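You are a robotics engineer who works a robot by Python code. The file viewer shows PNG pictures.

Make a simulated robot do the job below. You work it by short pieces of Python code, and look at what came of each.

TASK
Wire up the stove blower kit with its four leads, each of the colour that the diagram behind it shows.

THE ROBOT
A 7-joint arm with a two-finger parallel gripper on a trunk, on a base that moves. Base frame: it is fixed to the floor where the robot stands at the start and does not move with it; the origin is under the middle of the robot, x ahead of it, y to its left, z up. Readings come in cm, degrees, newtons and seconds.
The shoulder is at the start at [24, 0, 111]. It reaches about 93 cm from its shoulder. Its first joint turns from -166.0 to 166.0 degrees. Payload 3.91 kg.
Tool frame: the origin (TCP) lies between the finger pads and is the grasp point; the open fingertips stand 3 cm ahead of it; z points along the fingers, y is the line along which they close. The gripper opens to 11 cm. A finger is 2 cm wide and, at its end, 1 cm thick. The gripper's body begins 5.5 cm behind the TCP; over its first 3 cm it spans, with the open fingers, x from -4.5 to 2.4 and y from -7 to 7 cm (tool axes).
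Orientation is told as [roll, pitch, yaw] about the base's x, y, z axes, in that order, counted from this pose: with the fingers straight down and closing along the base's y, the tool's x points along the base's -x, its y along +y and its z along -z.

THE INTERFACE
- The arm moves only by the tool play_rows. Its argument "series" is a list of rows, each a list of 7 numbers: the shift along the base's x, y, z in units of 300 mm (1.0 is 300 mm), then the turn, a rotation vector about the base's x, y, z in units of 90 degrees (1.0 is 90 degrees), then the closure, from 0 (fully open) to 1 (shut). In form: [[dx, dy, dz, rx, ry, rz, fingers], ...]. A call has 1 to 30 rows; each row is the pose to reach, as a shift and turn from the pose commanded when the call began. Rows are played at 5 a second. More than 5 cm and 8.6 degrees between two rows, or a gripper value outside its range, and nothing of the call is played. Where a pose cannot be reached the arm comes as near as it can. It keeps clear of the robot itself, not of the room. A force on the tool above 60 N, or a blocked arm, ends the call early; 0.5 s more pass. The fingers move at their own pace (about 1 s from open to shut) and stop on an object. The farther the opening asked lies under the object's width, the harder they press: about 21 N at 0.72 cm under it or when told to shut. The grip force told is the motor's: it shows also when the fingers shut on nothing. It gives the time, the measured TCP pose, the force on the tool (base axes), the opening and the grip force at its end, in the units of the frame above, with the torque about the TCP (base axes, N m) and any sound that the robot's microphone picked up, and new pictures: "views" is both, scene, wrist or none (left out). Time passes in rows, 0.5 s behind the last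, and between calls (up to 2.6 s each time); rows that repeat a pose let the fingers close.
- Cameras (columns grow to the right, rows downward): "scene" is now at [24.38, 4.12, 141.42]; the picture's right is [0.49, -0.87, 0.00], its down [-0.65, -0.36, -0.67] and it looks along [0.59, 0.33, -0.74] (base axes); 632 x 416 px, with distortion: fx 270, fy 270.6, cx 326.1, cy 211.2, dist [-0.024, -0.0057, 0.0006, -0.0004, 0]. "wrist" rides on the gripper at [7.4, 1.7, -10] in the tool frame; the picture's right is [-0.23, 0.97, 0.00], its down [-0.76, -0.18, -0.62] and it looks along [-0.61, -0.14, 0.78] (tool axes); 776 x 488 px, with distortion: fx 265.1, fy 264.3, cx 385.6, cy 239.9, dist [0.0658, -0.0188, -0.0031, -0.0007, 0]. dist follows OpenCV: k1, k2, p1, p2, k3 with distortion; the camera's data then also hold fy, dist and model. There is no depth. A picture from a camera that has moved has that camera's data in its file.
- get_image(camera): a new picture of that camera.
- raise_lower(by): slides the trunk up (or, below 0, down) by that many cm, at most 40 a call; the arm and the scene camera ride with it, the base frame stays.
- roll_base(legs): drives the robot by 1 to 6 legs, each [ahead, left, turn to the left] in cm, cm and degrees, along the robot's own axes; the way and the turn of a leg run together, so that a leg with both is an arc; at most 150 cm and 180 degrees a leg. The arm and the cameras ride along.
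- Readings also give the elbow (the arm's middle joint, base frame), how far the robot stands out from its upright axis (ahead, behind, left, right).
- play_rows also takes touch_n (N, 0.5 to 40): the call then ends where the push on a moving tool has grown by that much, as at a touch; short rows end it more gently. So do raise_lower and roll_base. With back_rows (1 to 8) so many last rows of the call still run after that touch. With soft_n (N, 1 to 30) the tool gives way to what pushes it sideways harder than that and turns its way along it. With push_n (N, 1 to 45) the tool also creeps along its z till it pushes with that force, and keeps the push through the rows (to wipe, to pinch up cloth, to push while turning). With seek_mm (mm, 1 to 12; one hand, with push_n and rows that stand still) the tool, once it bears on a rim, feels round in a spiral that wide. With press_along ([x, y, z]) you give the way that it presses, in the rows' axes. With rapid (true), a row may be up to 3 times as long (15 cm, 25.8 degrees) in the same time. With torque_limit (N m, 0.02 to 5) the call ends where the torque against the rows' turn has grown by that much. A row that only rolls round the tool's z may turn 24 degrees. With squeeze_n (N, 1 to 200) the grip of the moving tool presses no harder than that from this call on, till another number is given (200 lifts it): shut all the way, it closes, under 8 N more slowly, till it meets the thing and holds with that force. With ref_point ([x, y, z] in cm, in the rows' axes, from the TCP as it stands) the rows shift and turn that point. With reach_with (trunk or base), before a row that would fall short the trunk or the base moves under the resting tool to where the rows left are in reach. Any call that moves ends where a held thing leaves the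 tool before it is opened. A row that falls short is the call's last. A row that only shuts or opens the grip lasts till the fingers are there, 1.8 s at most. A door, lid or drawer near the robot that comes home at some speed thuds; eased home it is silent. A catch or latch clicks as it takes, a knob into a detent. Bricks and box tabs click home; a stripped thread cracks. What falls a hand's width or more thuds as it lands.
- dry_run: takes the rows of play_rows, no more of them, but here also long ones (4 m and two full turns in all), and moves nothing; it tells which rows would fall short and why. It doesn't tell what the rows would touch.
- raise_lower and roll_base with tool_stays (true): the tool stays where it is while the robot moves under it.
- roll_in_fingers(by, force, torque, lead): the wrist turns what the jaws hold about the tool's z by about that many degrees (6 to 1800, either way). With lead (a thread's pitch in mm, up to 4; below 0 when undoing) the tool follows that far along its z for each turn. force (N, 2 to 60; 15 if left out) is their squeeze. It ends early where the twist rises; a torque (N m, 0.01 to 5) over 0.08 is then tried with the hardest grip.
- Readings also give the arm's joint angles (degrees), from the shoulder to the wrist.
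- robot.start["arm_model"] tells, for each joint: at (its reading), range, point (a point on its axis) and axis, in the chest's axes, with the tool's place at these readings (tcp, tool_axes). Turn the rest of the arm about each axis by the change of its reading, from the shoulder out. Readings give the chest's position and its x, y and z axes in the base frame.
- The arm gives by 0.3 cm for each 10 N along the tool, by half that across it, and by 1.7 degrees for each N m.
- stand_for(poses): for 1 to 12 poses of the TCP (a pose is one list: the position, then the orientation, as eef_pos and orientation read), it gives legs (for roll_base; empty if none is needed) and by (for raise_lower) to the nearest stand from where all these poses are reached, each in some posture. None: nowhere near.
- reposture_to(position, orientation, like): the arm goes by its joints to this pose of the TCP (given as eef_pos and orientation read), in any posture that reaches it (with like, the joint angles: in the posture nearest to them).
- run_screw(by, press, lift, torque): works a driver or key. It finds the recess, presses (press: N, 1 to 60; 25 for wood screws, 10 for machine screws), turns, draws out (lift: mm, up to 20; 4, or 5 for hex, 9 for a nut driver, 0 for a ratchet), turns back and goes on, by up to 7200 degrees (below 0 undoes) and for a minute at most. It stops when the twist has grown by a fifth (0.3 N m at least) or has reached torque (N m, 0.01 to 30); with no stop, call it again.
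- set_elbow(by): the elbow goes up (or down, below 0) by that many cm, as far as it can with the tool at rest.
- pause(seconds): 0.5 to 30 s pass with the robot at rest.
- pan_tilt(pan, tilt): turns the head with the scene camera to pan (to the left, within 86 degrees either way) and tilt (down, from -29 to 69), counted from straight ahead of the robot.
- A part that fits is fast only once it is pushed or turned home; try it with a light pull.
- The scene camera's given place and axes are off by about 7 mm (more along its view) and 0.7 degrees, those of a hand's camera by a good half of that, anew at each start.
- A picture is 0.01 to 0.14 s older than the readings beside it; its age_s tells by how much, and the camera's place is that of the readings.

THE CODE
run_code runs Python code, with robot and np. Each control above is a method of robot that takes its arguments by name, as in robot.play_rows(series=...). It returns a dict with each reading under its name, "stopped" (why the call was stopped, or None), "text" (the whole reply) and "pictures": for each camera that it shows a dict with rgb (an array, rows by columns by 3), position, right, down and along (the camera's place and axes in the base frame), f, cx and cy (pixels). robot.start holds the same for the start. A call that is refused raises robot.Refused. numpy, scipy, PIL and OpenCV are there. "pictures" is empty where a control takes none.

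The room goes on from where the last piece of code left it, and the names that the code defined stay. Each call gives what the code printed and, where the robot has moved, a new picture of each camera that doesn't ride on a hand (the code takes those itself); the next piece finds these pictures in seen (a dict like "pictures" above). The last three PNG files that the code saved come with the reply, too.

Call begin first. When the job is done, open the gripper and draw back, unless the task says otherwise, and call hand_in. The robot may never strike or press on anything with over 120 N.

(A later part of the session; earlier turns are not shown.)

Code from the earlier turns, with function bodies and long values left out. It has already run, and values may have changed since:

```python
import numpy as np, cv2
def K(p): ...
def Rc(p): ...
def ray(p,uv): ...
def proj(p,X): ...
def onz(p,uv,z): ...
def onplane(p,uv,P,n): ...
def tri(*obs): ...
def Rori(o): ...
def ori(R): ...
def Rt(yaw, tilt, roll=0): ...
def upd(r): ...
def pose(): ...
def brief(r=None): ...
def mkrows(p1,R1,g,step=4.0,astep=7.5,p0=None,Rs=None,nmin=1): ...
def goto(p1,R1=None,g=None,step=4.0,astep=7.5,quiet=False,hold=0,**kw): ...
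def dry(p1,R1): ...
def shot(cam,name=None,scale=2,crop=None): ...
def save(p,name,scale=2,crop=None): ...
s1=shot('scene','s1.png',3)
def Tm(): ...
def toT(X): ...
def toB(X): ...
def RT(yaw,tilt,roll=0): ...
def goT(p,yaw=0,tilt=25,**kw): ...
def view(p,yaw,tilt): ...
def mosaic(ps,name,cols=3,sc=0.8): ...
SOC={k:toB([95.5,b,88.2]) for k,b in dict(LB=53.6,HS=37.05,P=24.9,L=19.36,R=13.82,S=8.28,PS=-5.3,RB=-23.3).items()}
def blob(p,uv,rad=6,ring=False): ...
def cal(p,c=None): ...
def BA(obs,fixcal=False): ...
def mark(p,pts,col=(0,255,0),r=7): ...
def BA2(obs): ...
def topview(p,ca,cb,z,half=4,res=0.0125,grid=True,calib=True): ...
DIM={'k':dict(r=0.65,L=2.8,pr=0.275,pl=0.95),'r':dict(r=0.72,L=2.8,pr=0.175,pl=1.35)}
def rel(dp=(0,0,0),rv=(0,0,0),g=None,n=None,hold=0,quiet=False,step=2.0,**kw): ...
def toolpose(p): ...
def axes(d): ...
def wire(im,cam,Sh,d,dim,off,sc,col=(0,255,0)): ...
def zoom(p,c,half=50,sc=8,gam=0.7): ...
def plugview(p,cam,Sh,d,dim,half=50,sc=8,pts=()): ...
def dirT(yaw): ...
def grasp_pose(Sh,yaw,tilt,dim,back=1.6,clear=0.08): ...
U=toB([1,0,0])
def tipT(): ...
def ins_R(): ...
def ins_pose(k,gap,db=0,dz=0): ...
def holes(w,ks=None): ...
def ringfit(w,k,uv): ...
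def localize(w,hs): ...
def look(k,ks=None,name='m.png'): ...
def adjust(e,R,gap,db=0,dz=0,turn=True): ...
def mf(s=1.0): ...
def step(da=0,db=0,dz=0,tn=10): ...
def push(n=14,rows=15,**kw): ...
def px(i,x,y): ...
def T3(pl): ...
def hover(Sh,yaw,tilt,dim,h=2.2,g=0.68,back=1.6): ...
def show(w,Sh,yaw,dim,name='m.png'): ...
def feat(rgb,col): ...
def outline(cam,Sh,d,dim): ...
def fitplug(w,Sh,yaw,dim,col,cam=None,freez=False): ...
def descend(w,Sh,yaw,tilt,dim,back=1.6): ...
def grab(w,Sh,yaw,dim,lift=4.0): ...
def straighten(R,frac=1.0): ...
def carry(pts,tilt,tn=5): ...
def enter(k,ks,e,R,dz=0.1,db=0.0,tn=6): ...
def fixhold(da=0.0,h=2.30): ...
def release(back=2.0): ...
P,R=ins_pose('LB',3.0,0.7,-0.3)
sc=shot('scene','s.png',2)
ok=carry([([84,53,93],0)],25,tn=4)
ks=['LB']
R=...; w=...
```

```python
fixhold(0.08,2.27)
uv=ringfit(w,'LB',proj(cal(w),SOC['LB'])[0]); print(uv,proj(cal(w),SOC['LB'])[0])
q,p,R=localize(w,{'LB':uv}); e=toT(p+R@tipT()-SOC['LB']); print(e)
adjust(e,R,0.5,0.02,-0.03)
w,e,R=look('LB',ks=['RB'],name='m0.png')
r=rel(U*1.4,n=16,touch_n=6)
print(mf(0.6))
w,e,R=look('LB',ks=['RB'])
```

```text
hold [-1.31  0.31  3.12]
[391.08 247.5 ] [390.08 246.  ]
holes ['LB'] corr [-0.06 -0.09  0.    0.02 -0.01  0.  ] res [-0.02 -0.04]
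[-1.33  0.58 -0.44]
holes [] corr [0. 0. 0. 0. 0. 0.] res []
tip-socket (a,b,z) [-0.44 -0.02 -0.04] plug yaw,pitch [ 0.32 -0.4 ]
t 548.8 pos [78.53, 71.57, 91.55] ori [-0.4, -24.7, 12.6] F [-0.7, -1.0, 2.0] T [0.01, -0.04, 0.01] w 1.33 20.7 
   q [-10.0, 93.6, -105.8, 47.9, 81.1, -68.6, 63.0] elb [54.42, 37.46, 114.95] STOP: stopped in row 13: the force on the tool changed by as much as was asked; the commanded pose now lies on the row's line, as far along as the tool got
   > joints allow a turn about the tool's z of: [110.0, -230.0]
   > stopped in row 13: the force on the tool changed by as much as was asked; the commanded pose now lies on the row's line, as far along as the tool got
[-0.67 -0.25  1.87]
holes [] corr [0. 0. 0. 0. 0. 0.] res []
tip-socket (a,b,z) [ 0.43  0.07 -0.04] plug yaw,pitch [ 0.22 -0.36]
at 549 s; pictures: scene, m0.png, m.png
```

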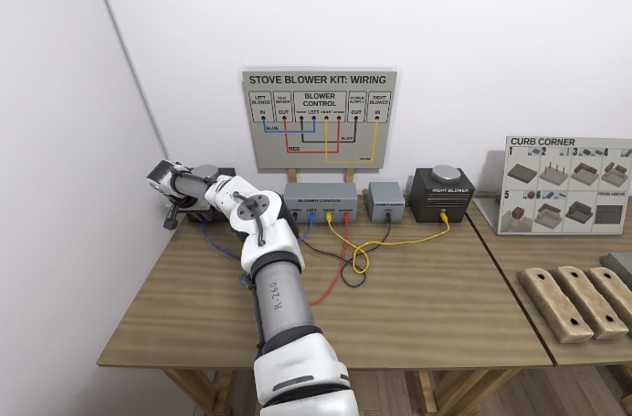

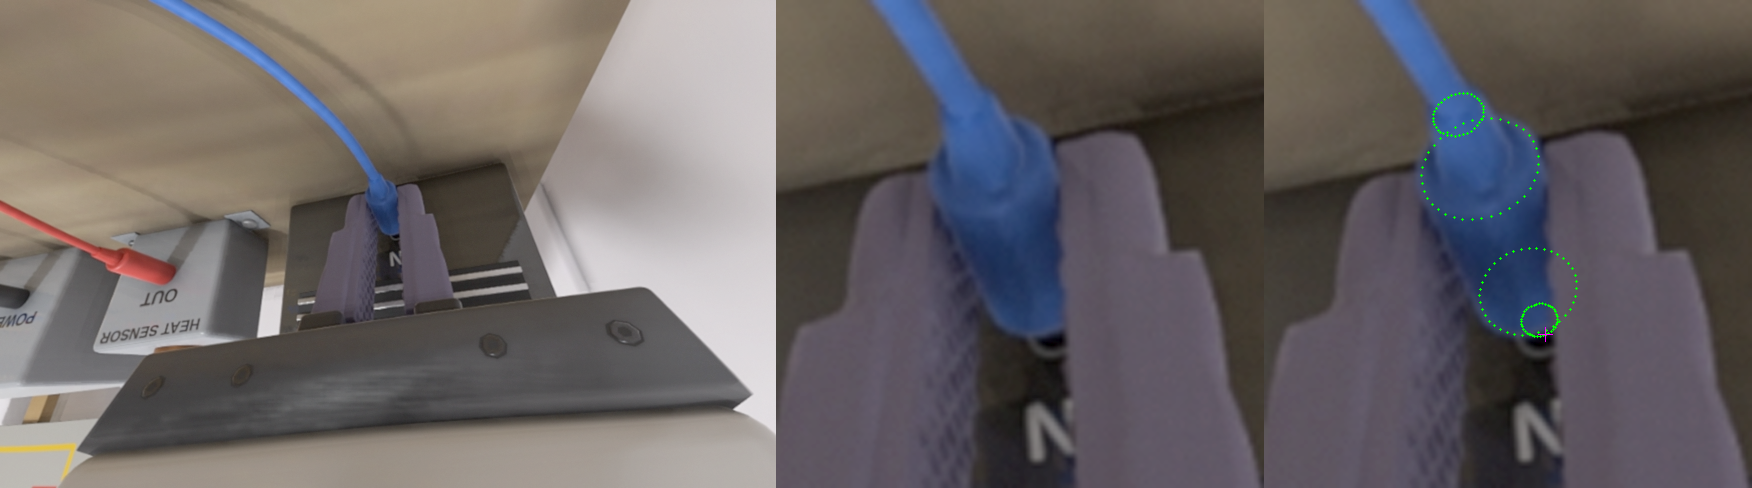

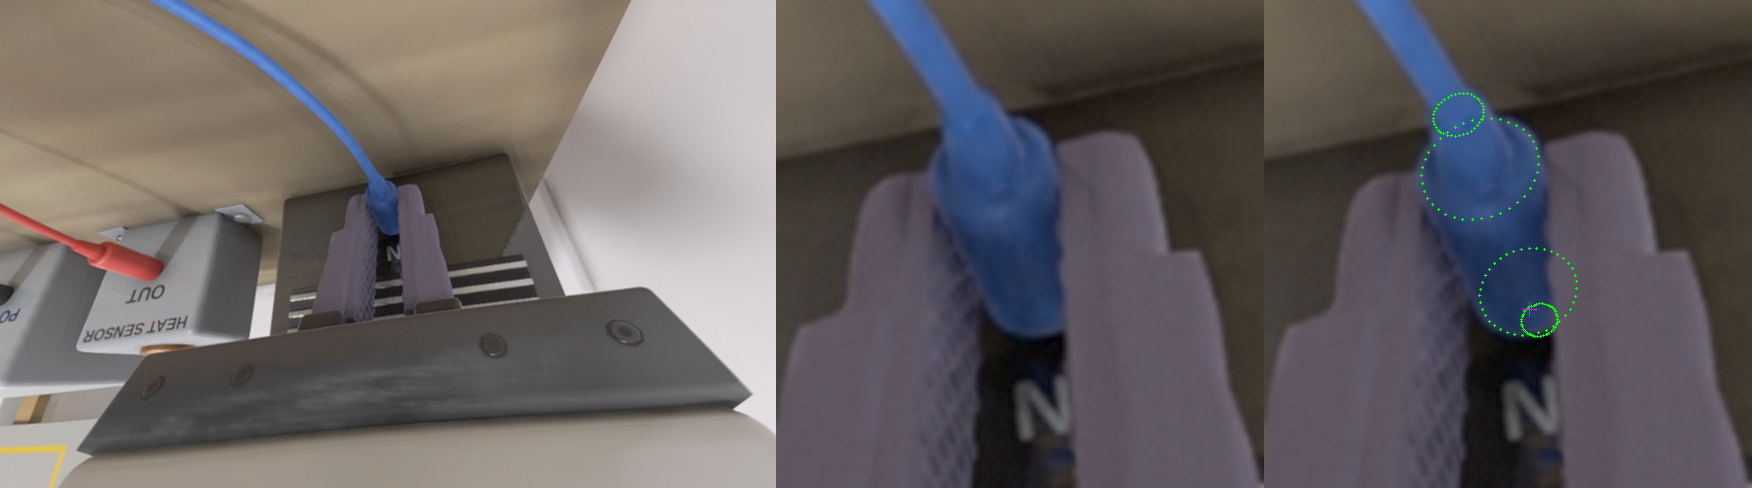

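```python
r=push(15,rows=20); w,e,R=look('LB',ks=['RB'],name='m1.png')
if 'snap' in r['text']:
    release(2.0)
    goT([82,48,100],0,20,hold=1)
```

```text
t 553.5 pos [79.03, 71.55, 91.51] ori [-0.2, -23.7, 12.3] F [-12.9, -6.9, 2.7] T [-0.2, 0.25, -0.16] w 1.33 21.4 
   q [-11.6, 92.7, -104.8, 43.3, 82.0, -69.1, 60.0] elb [53.7, 38.39, 114.5]  
   > mean force: [-11.48, -6.53, 2.77]
   > joints allow a turn about the tool's z of: [110.0, -230.0]
   > heard: snap
F [-12.6   -3.95   2.77] pos [92.38 53.2  91.51]
holes [] corr [0. 0. 0. 0. 0. 0.] res []
tip-socket (a,b,z) [1.03 0.03 0.01] plug yaw,pitch [-0.07 -1.35]
F before [-14.36  -4.59   2.79]
step -0.3588953869793496 0 0 pos [92.36 53.2  91.49] F [-7.03 -2.26  2.78] T [-0.04  0.14 -0.06] []
step -0.17570949730090274 0 0 pos [92.35 53.19 91.48] F [-2.69 -0.13  2.24] T [-0.02  0.04 -0.01] []
t 560.7 pos [77.19, 71.13, 95.29] ori [0.1, -24.6, 12.2] F [-1.2, -0.2, -0.1] T [0.0, -0.02, 0.01] w 3.03 0.0 
   q [-7.4, 96.7, -102.8, 53.6, 80.8, -72.3, 65.2] elb [55.11, 36.18, 117.02]  
   > joints allow a turn about the tool's z of: [110.0, -230.0]
t 562.0 pos [69.98, 64.42, 100.06] ori [-0.1, -20.3, 12.6] F [0.1, 0.3, -0.1] T [-0.01, -0.01, 0.0] w 3.03 0.1 
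   q [7.2, 105.0, -98.9, 81.7, 86.5, -78.5, 76.3] elb [57.25, 27.55, 122.45]  
   > joints allow a turn about the tool's z of: [90.0, -240.0]
   T: [ 82.03  48.15 100.06]
at 562 s; pictures: scene, m1.png
```

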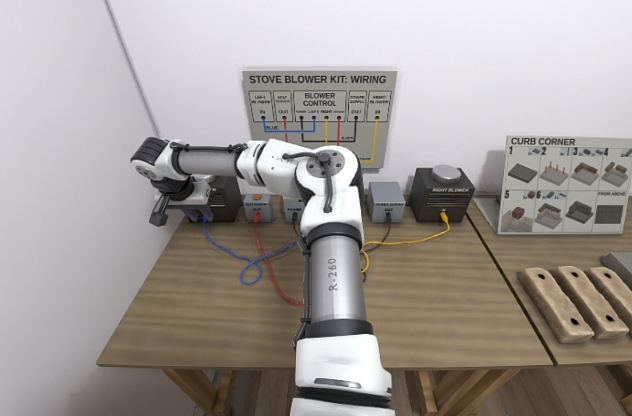

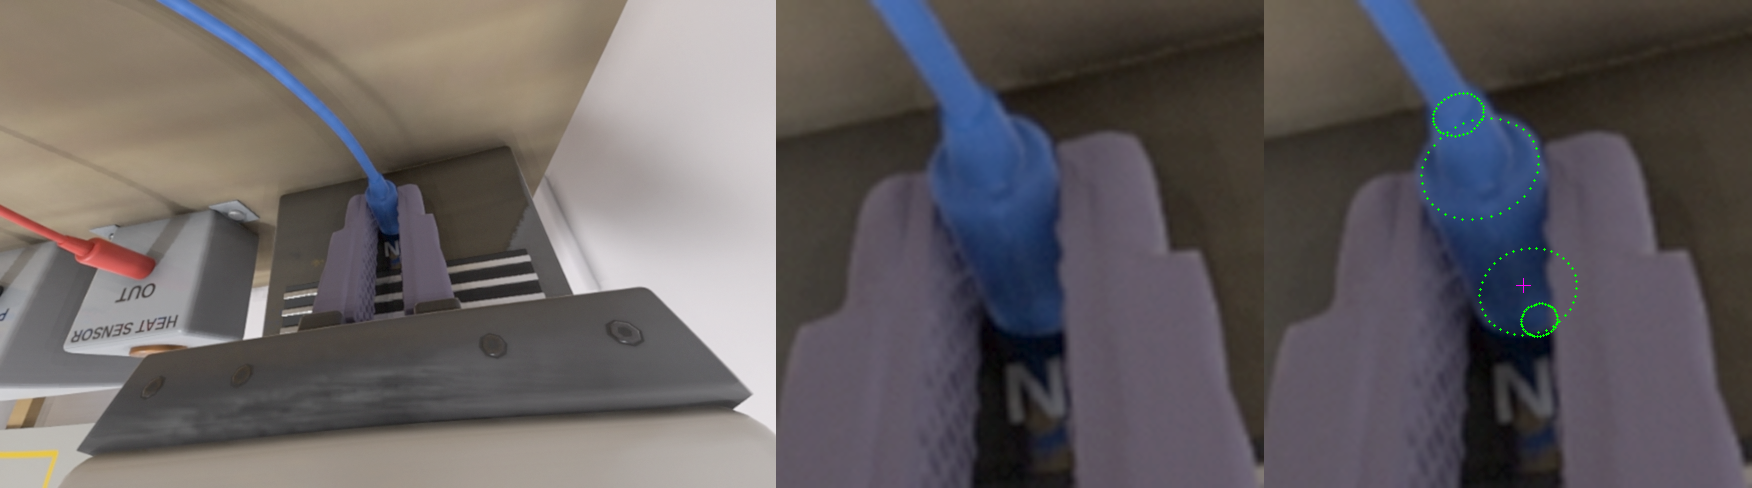

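```python
tiles=[]
for b_,yw,kk in [(42,0,['LB','HS']),(28,0,['P','L']),(6,0,['R','S','PS']),(-12,0,['RB'])]:
    goT([85,b_,97],yw,5,g=0.8,hold=2,quiet=True,touch_n=8)
    w=shot('wrist')
    for k in kk:
        dm=DIM['r'] if k in('HS','S') else DIM['k']
        a,b=plugview(w,cal(w),SOC[k],U,dict(dm,pl=0.0,pr=0.01),half=48,sc=5)
        cv2.putText(b,k,(8,26),0,0.9,(255,255,255),2); tiles.append(b)
mosaic(tiles,'m.png',4,1.0)
goT([62,-22,108],0,5,g=0.0,hold=2)
sc=shot('scene'); save(sc,'s.png',5,(160,55,490,320))
```

```text
t 590.9 pos [65.34, -8.26, 107.94] ori [-0.1, -4.9, 12.3] F [0.4, 0.0, -0.1] T [0.0, 0.02, -0.01] w 10.98 0.0 
   q [100.2, 106.6, -82.2, 98.7, 107.4, -89.9, 1.4] elb [28.07, -14.31, 124.24]  
   > mean force: [-0.82, -0.08, 0.54]
   > joints allow a turn about the tool's z of: [60.0, -170.0]
   T: [ 62.11 -21.9  107.94]
at 591 s; pictures: scene, m.png, s.png
```

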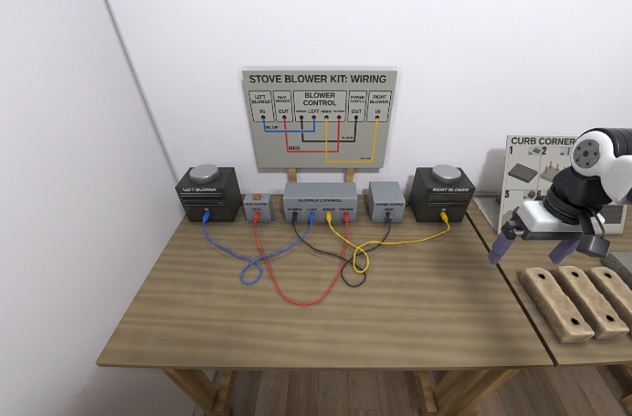

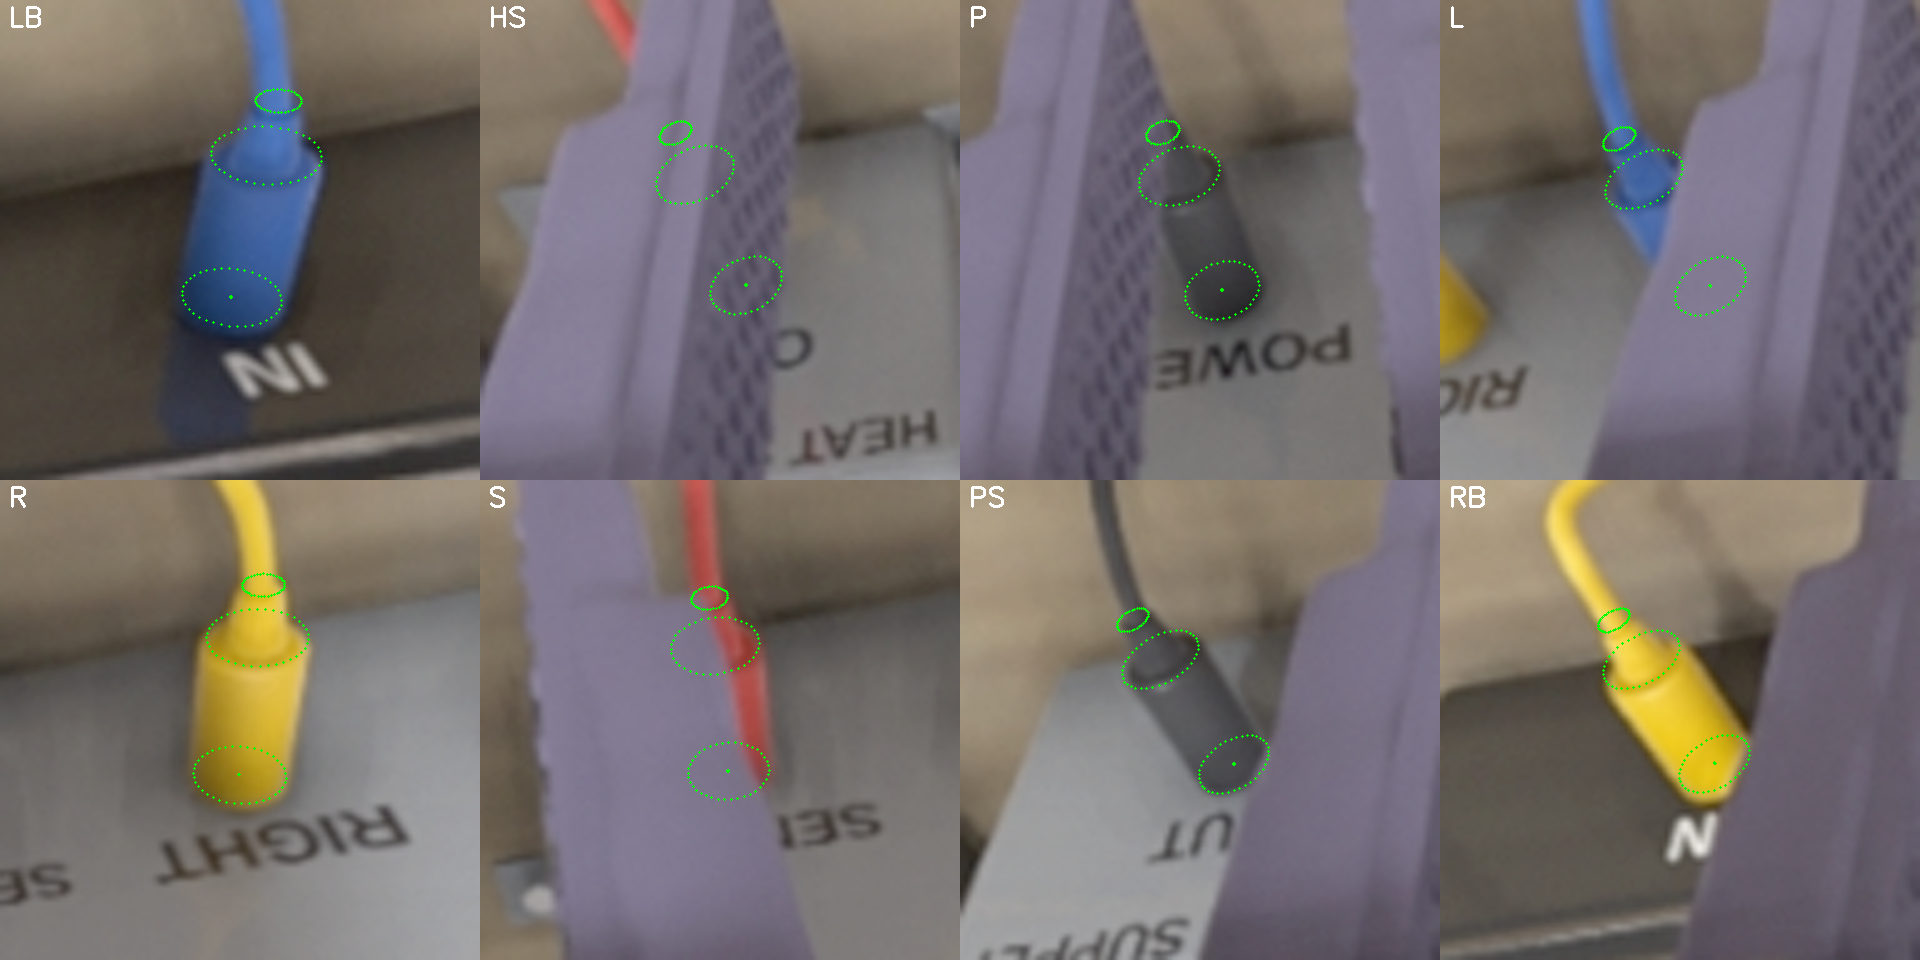

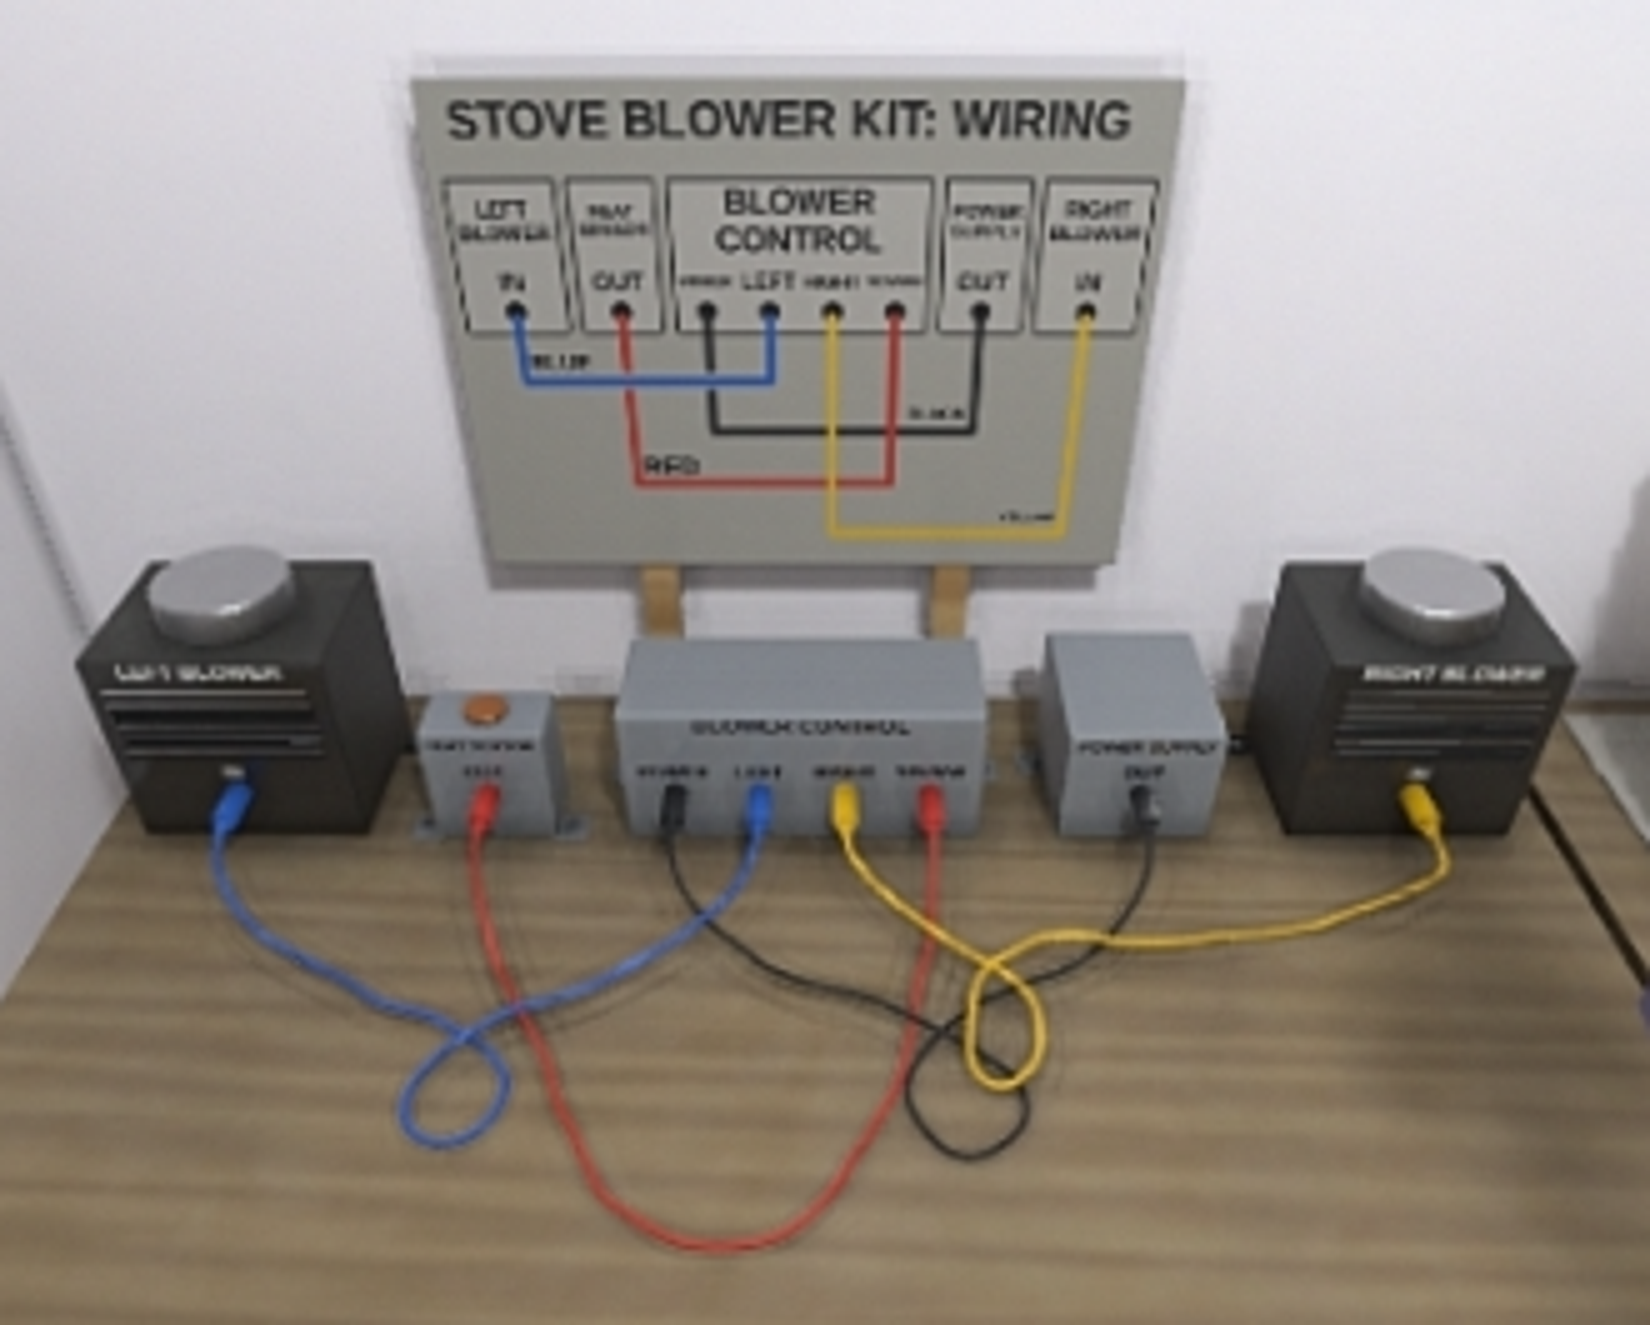

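```python
tiles=[]
for b_,kk in [(9,['L','S']),(27,['HS'])]:
    goT([85,b_,98],0,5,g=0.8 if b_==27 else 0.0,hold=3,quiet=True,touch_n=8)
    w=shot('wrist')
    for k in kk:
        dm=DIM['r'] if k in('HS','S') else DIM['k']
        a,b=plugview(w,cal(w),SOC[k],U,dict(dm,pl=0.0,pr=0.01),half=40,sc=7)
        cv2.putText(b,k,(8,26),0,0.9,(255,255,255),2); tiles.append(b)
mosaic(tiles,'m.png',3,1.0)
goT([72,10,110],0,5,g=0.0,quiet=True)
goT([55,-20,114],0,0,g=0.0,hold=2)
r=upd(robot.pause(seconds=2)); brief(r)
sc=shot('scene','s.png',3)
```

```text
t 619.9 pos [57.97, -7.87, 113.95] ori [-0.1, 0.3, 12.2] F [0.4, -0.4, 0.6] T [-0.02, 0.0, 0.0] w 11.0 0.1 
   q [106.7, 105.0, -70.1, 104.4, 110.0, -104.9, 4.1] elb [24.09, -14.31, 124.08]  
   > mean force: [-0.2, -0.31, 0.21]
   > joints allow a turn about the tool's z of: [40.0, -180.0]
   T: [ 54.99 -19.96 113.95]
t 621.9 pos [57.99, -7.83, 113.95] ori [-0.2, 0.3, 12.2] F [0.1, -0.1, 0.0] T [0.01, 0.03, 0.01] w 11.0 0.1 
   q [106.6, 105.1, -70.1, 104.5, 110.0, -104.8, 4.2] elb [24.06, -14.25, 124.36]  
   > mean force: [-0.09, 0.15, -0.16]
at 622 s; pictures: scene, m.png, s.png
```

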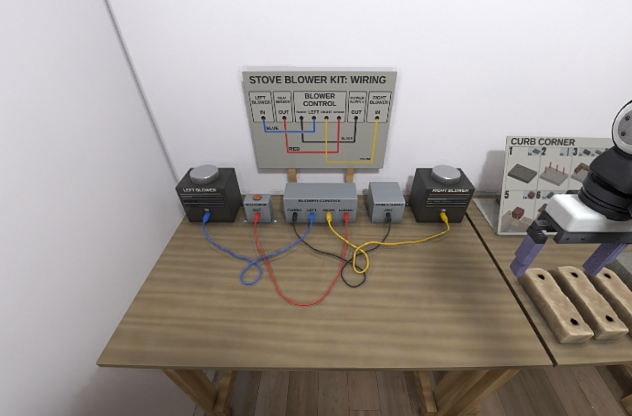

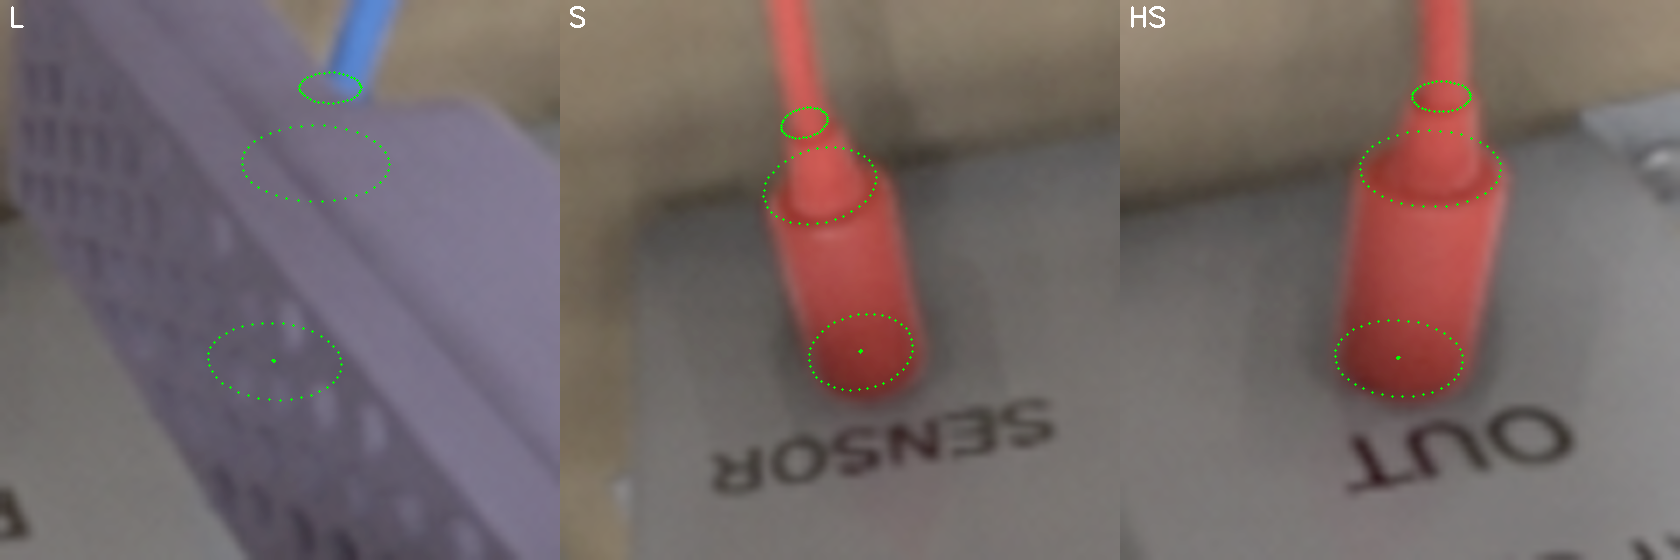

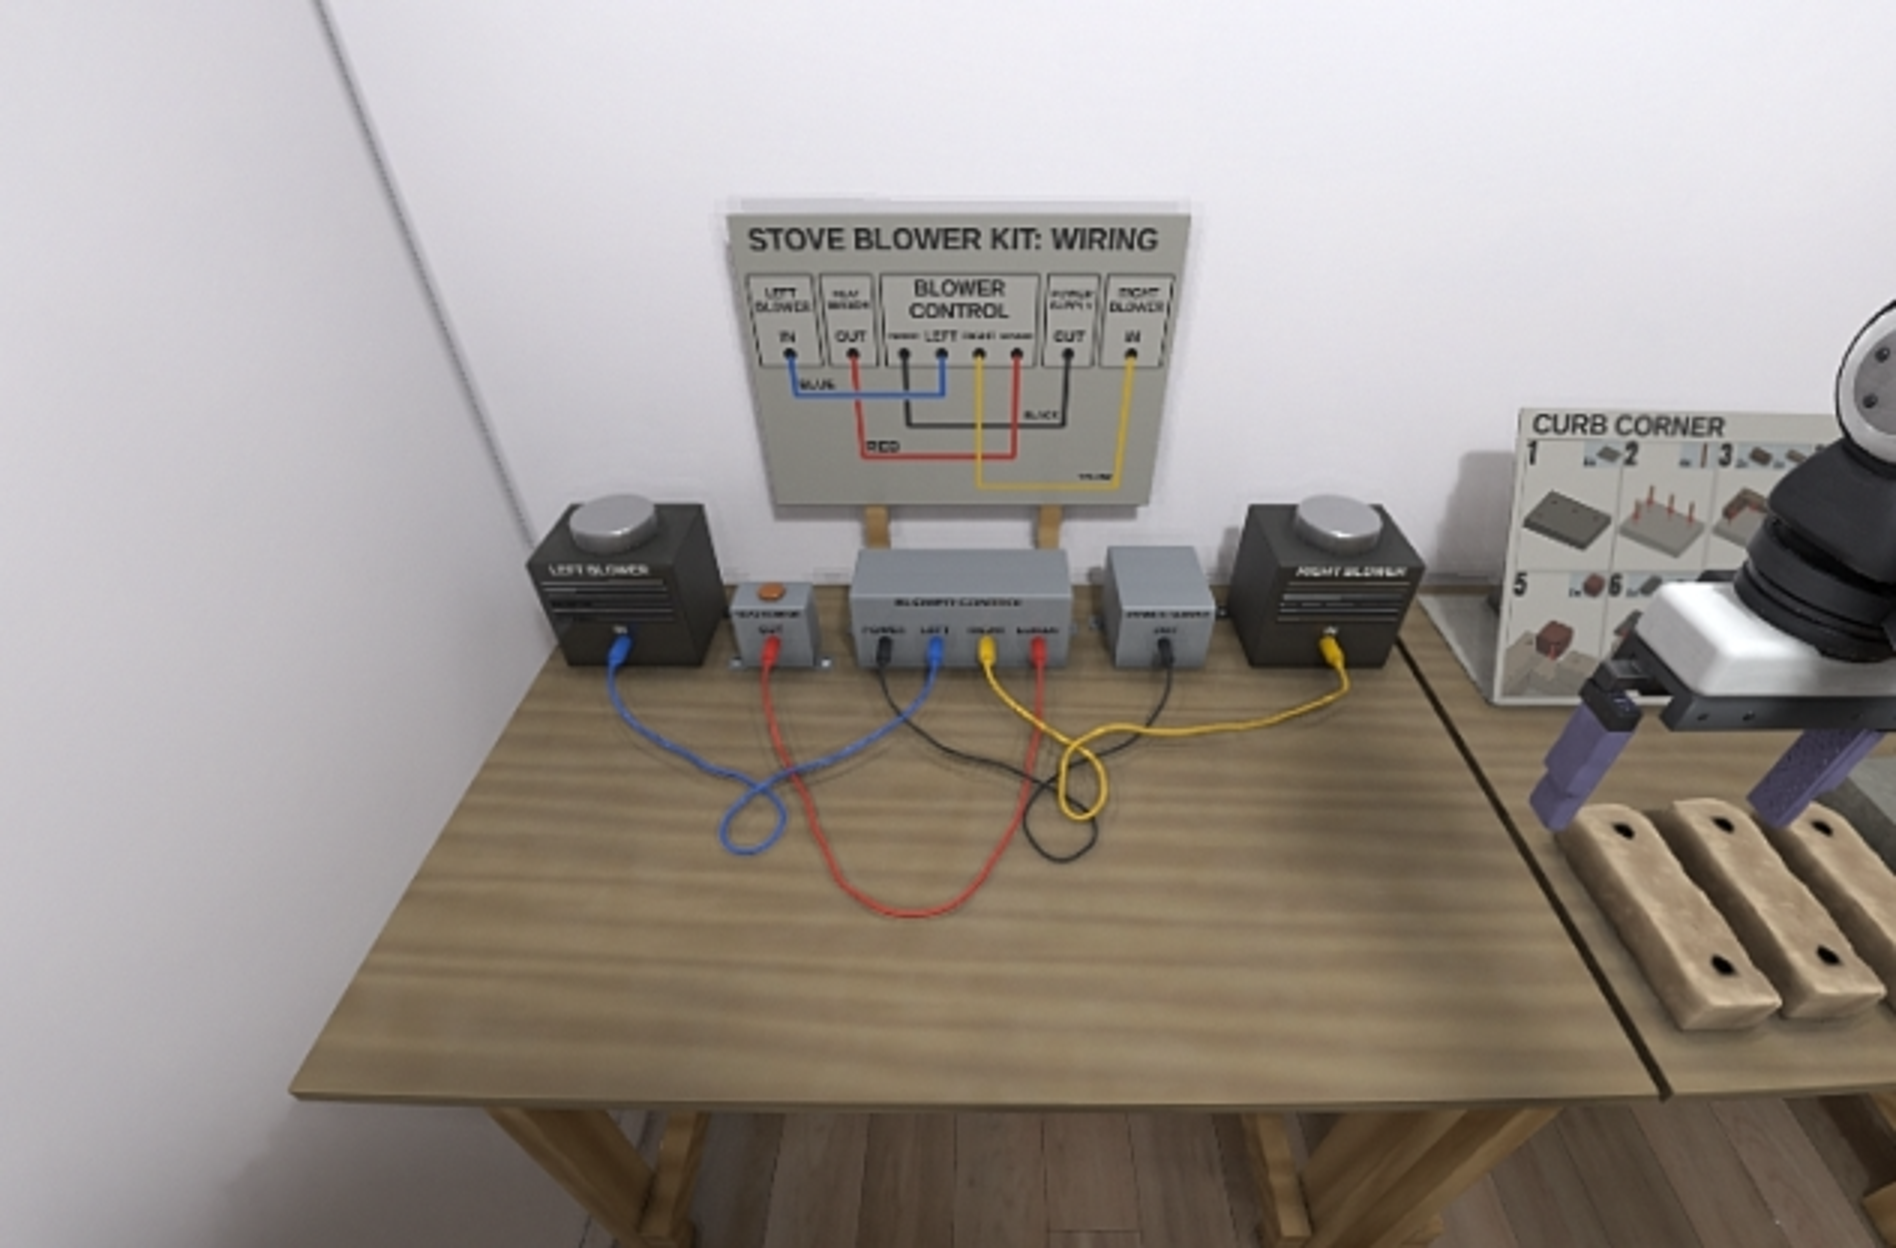

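Request:
hand_in()

```text
Handed in.
```

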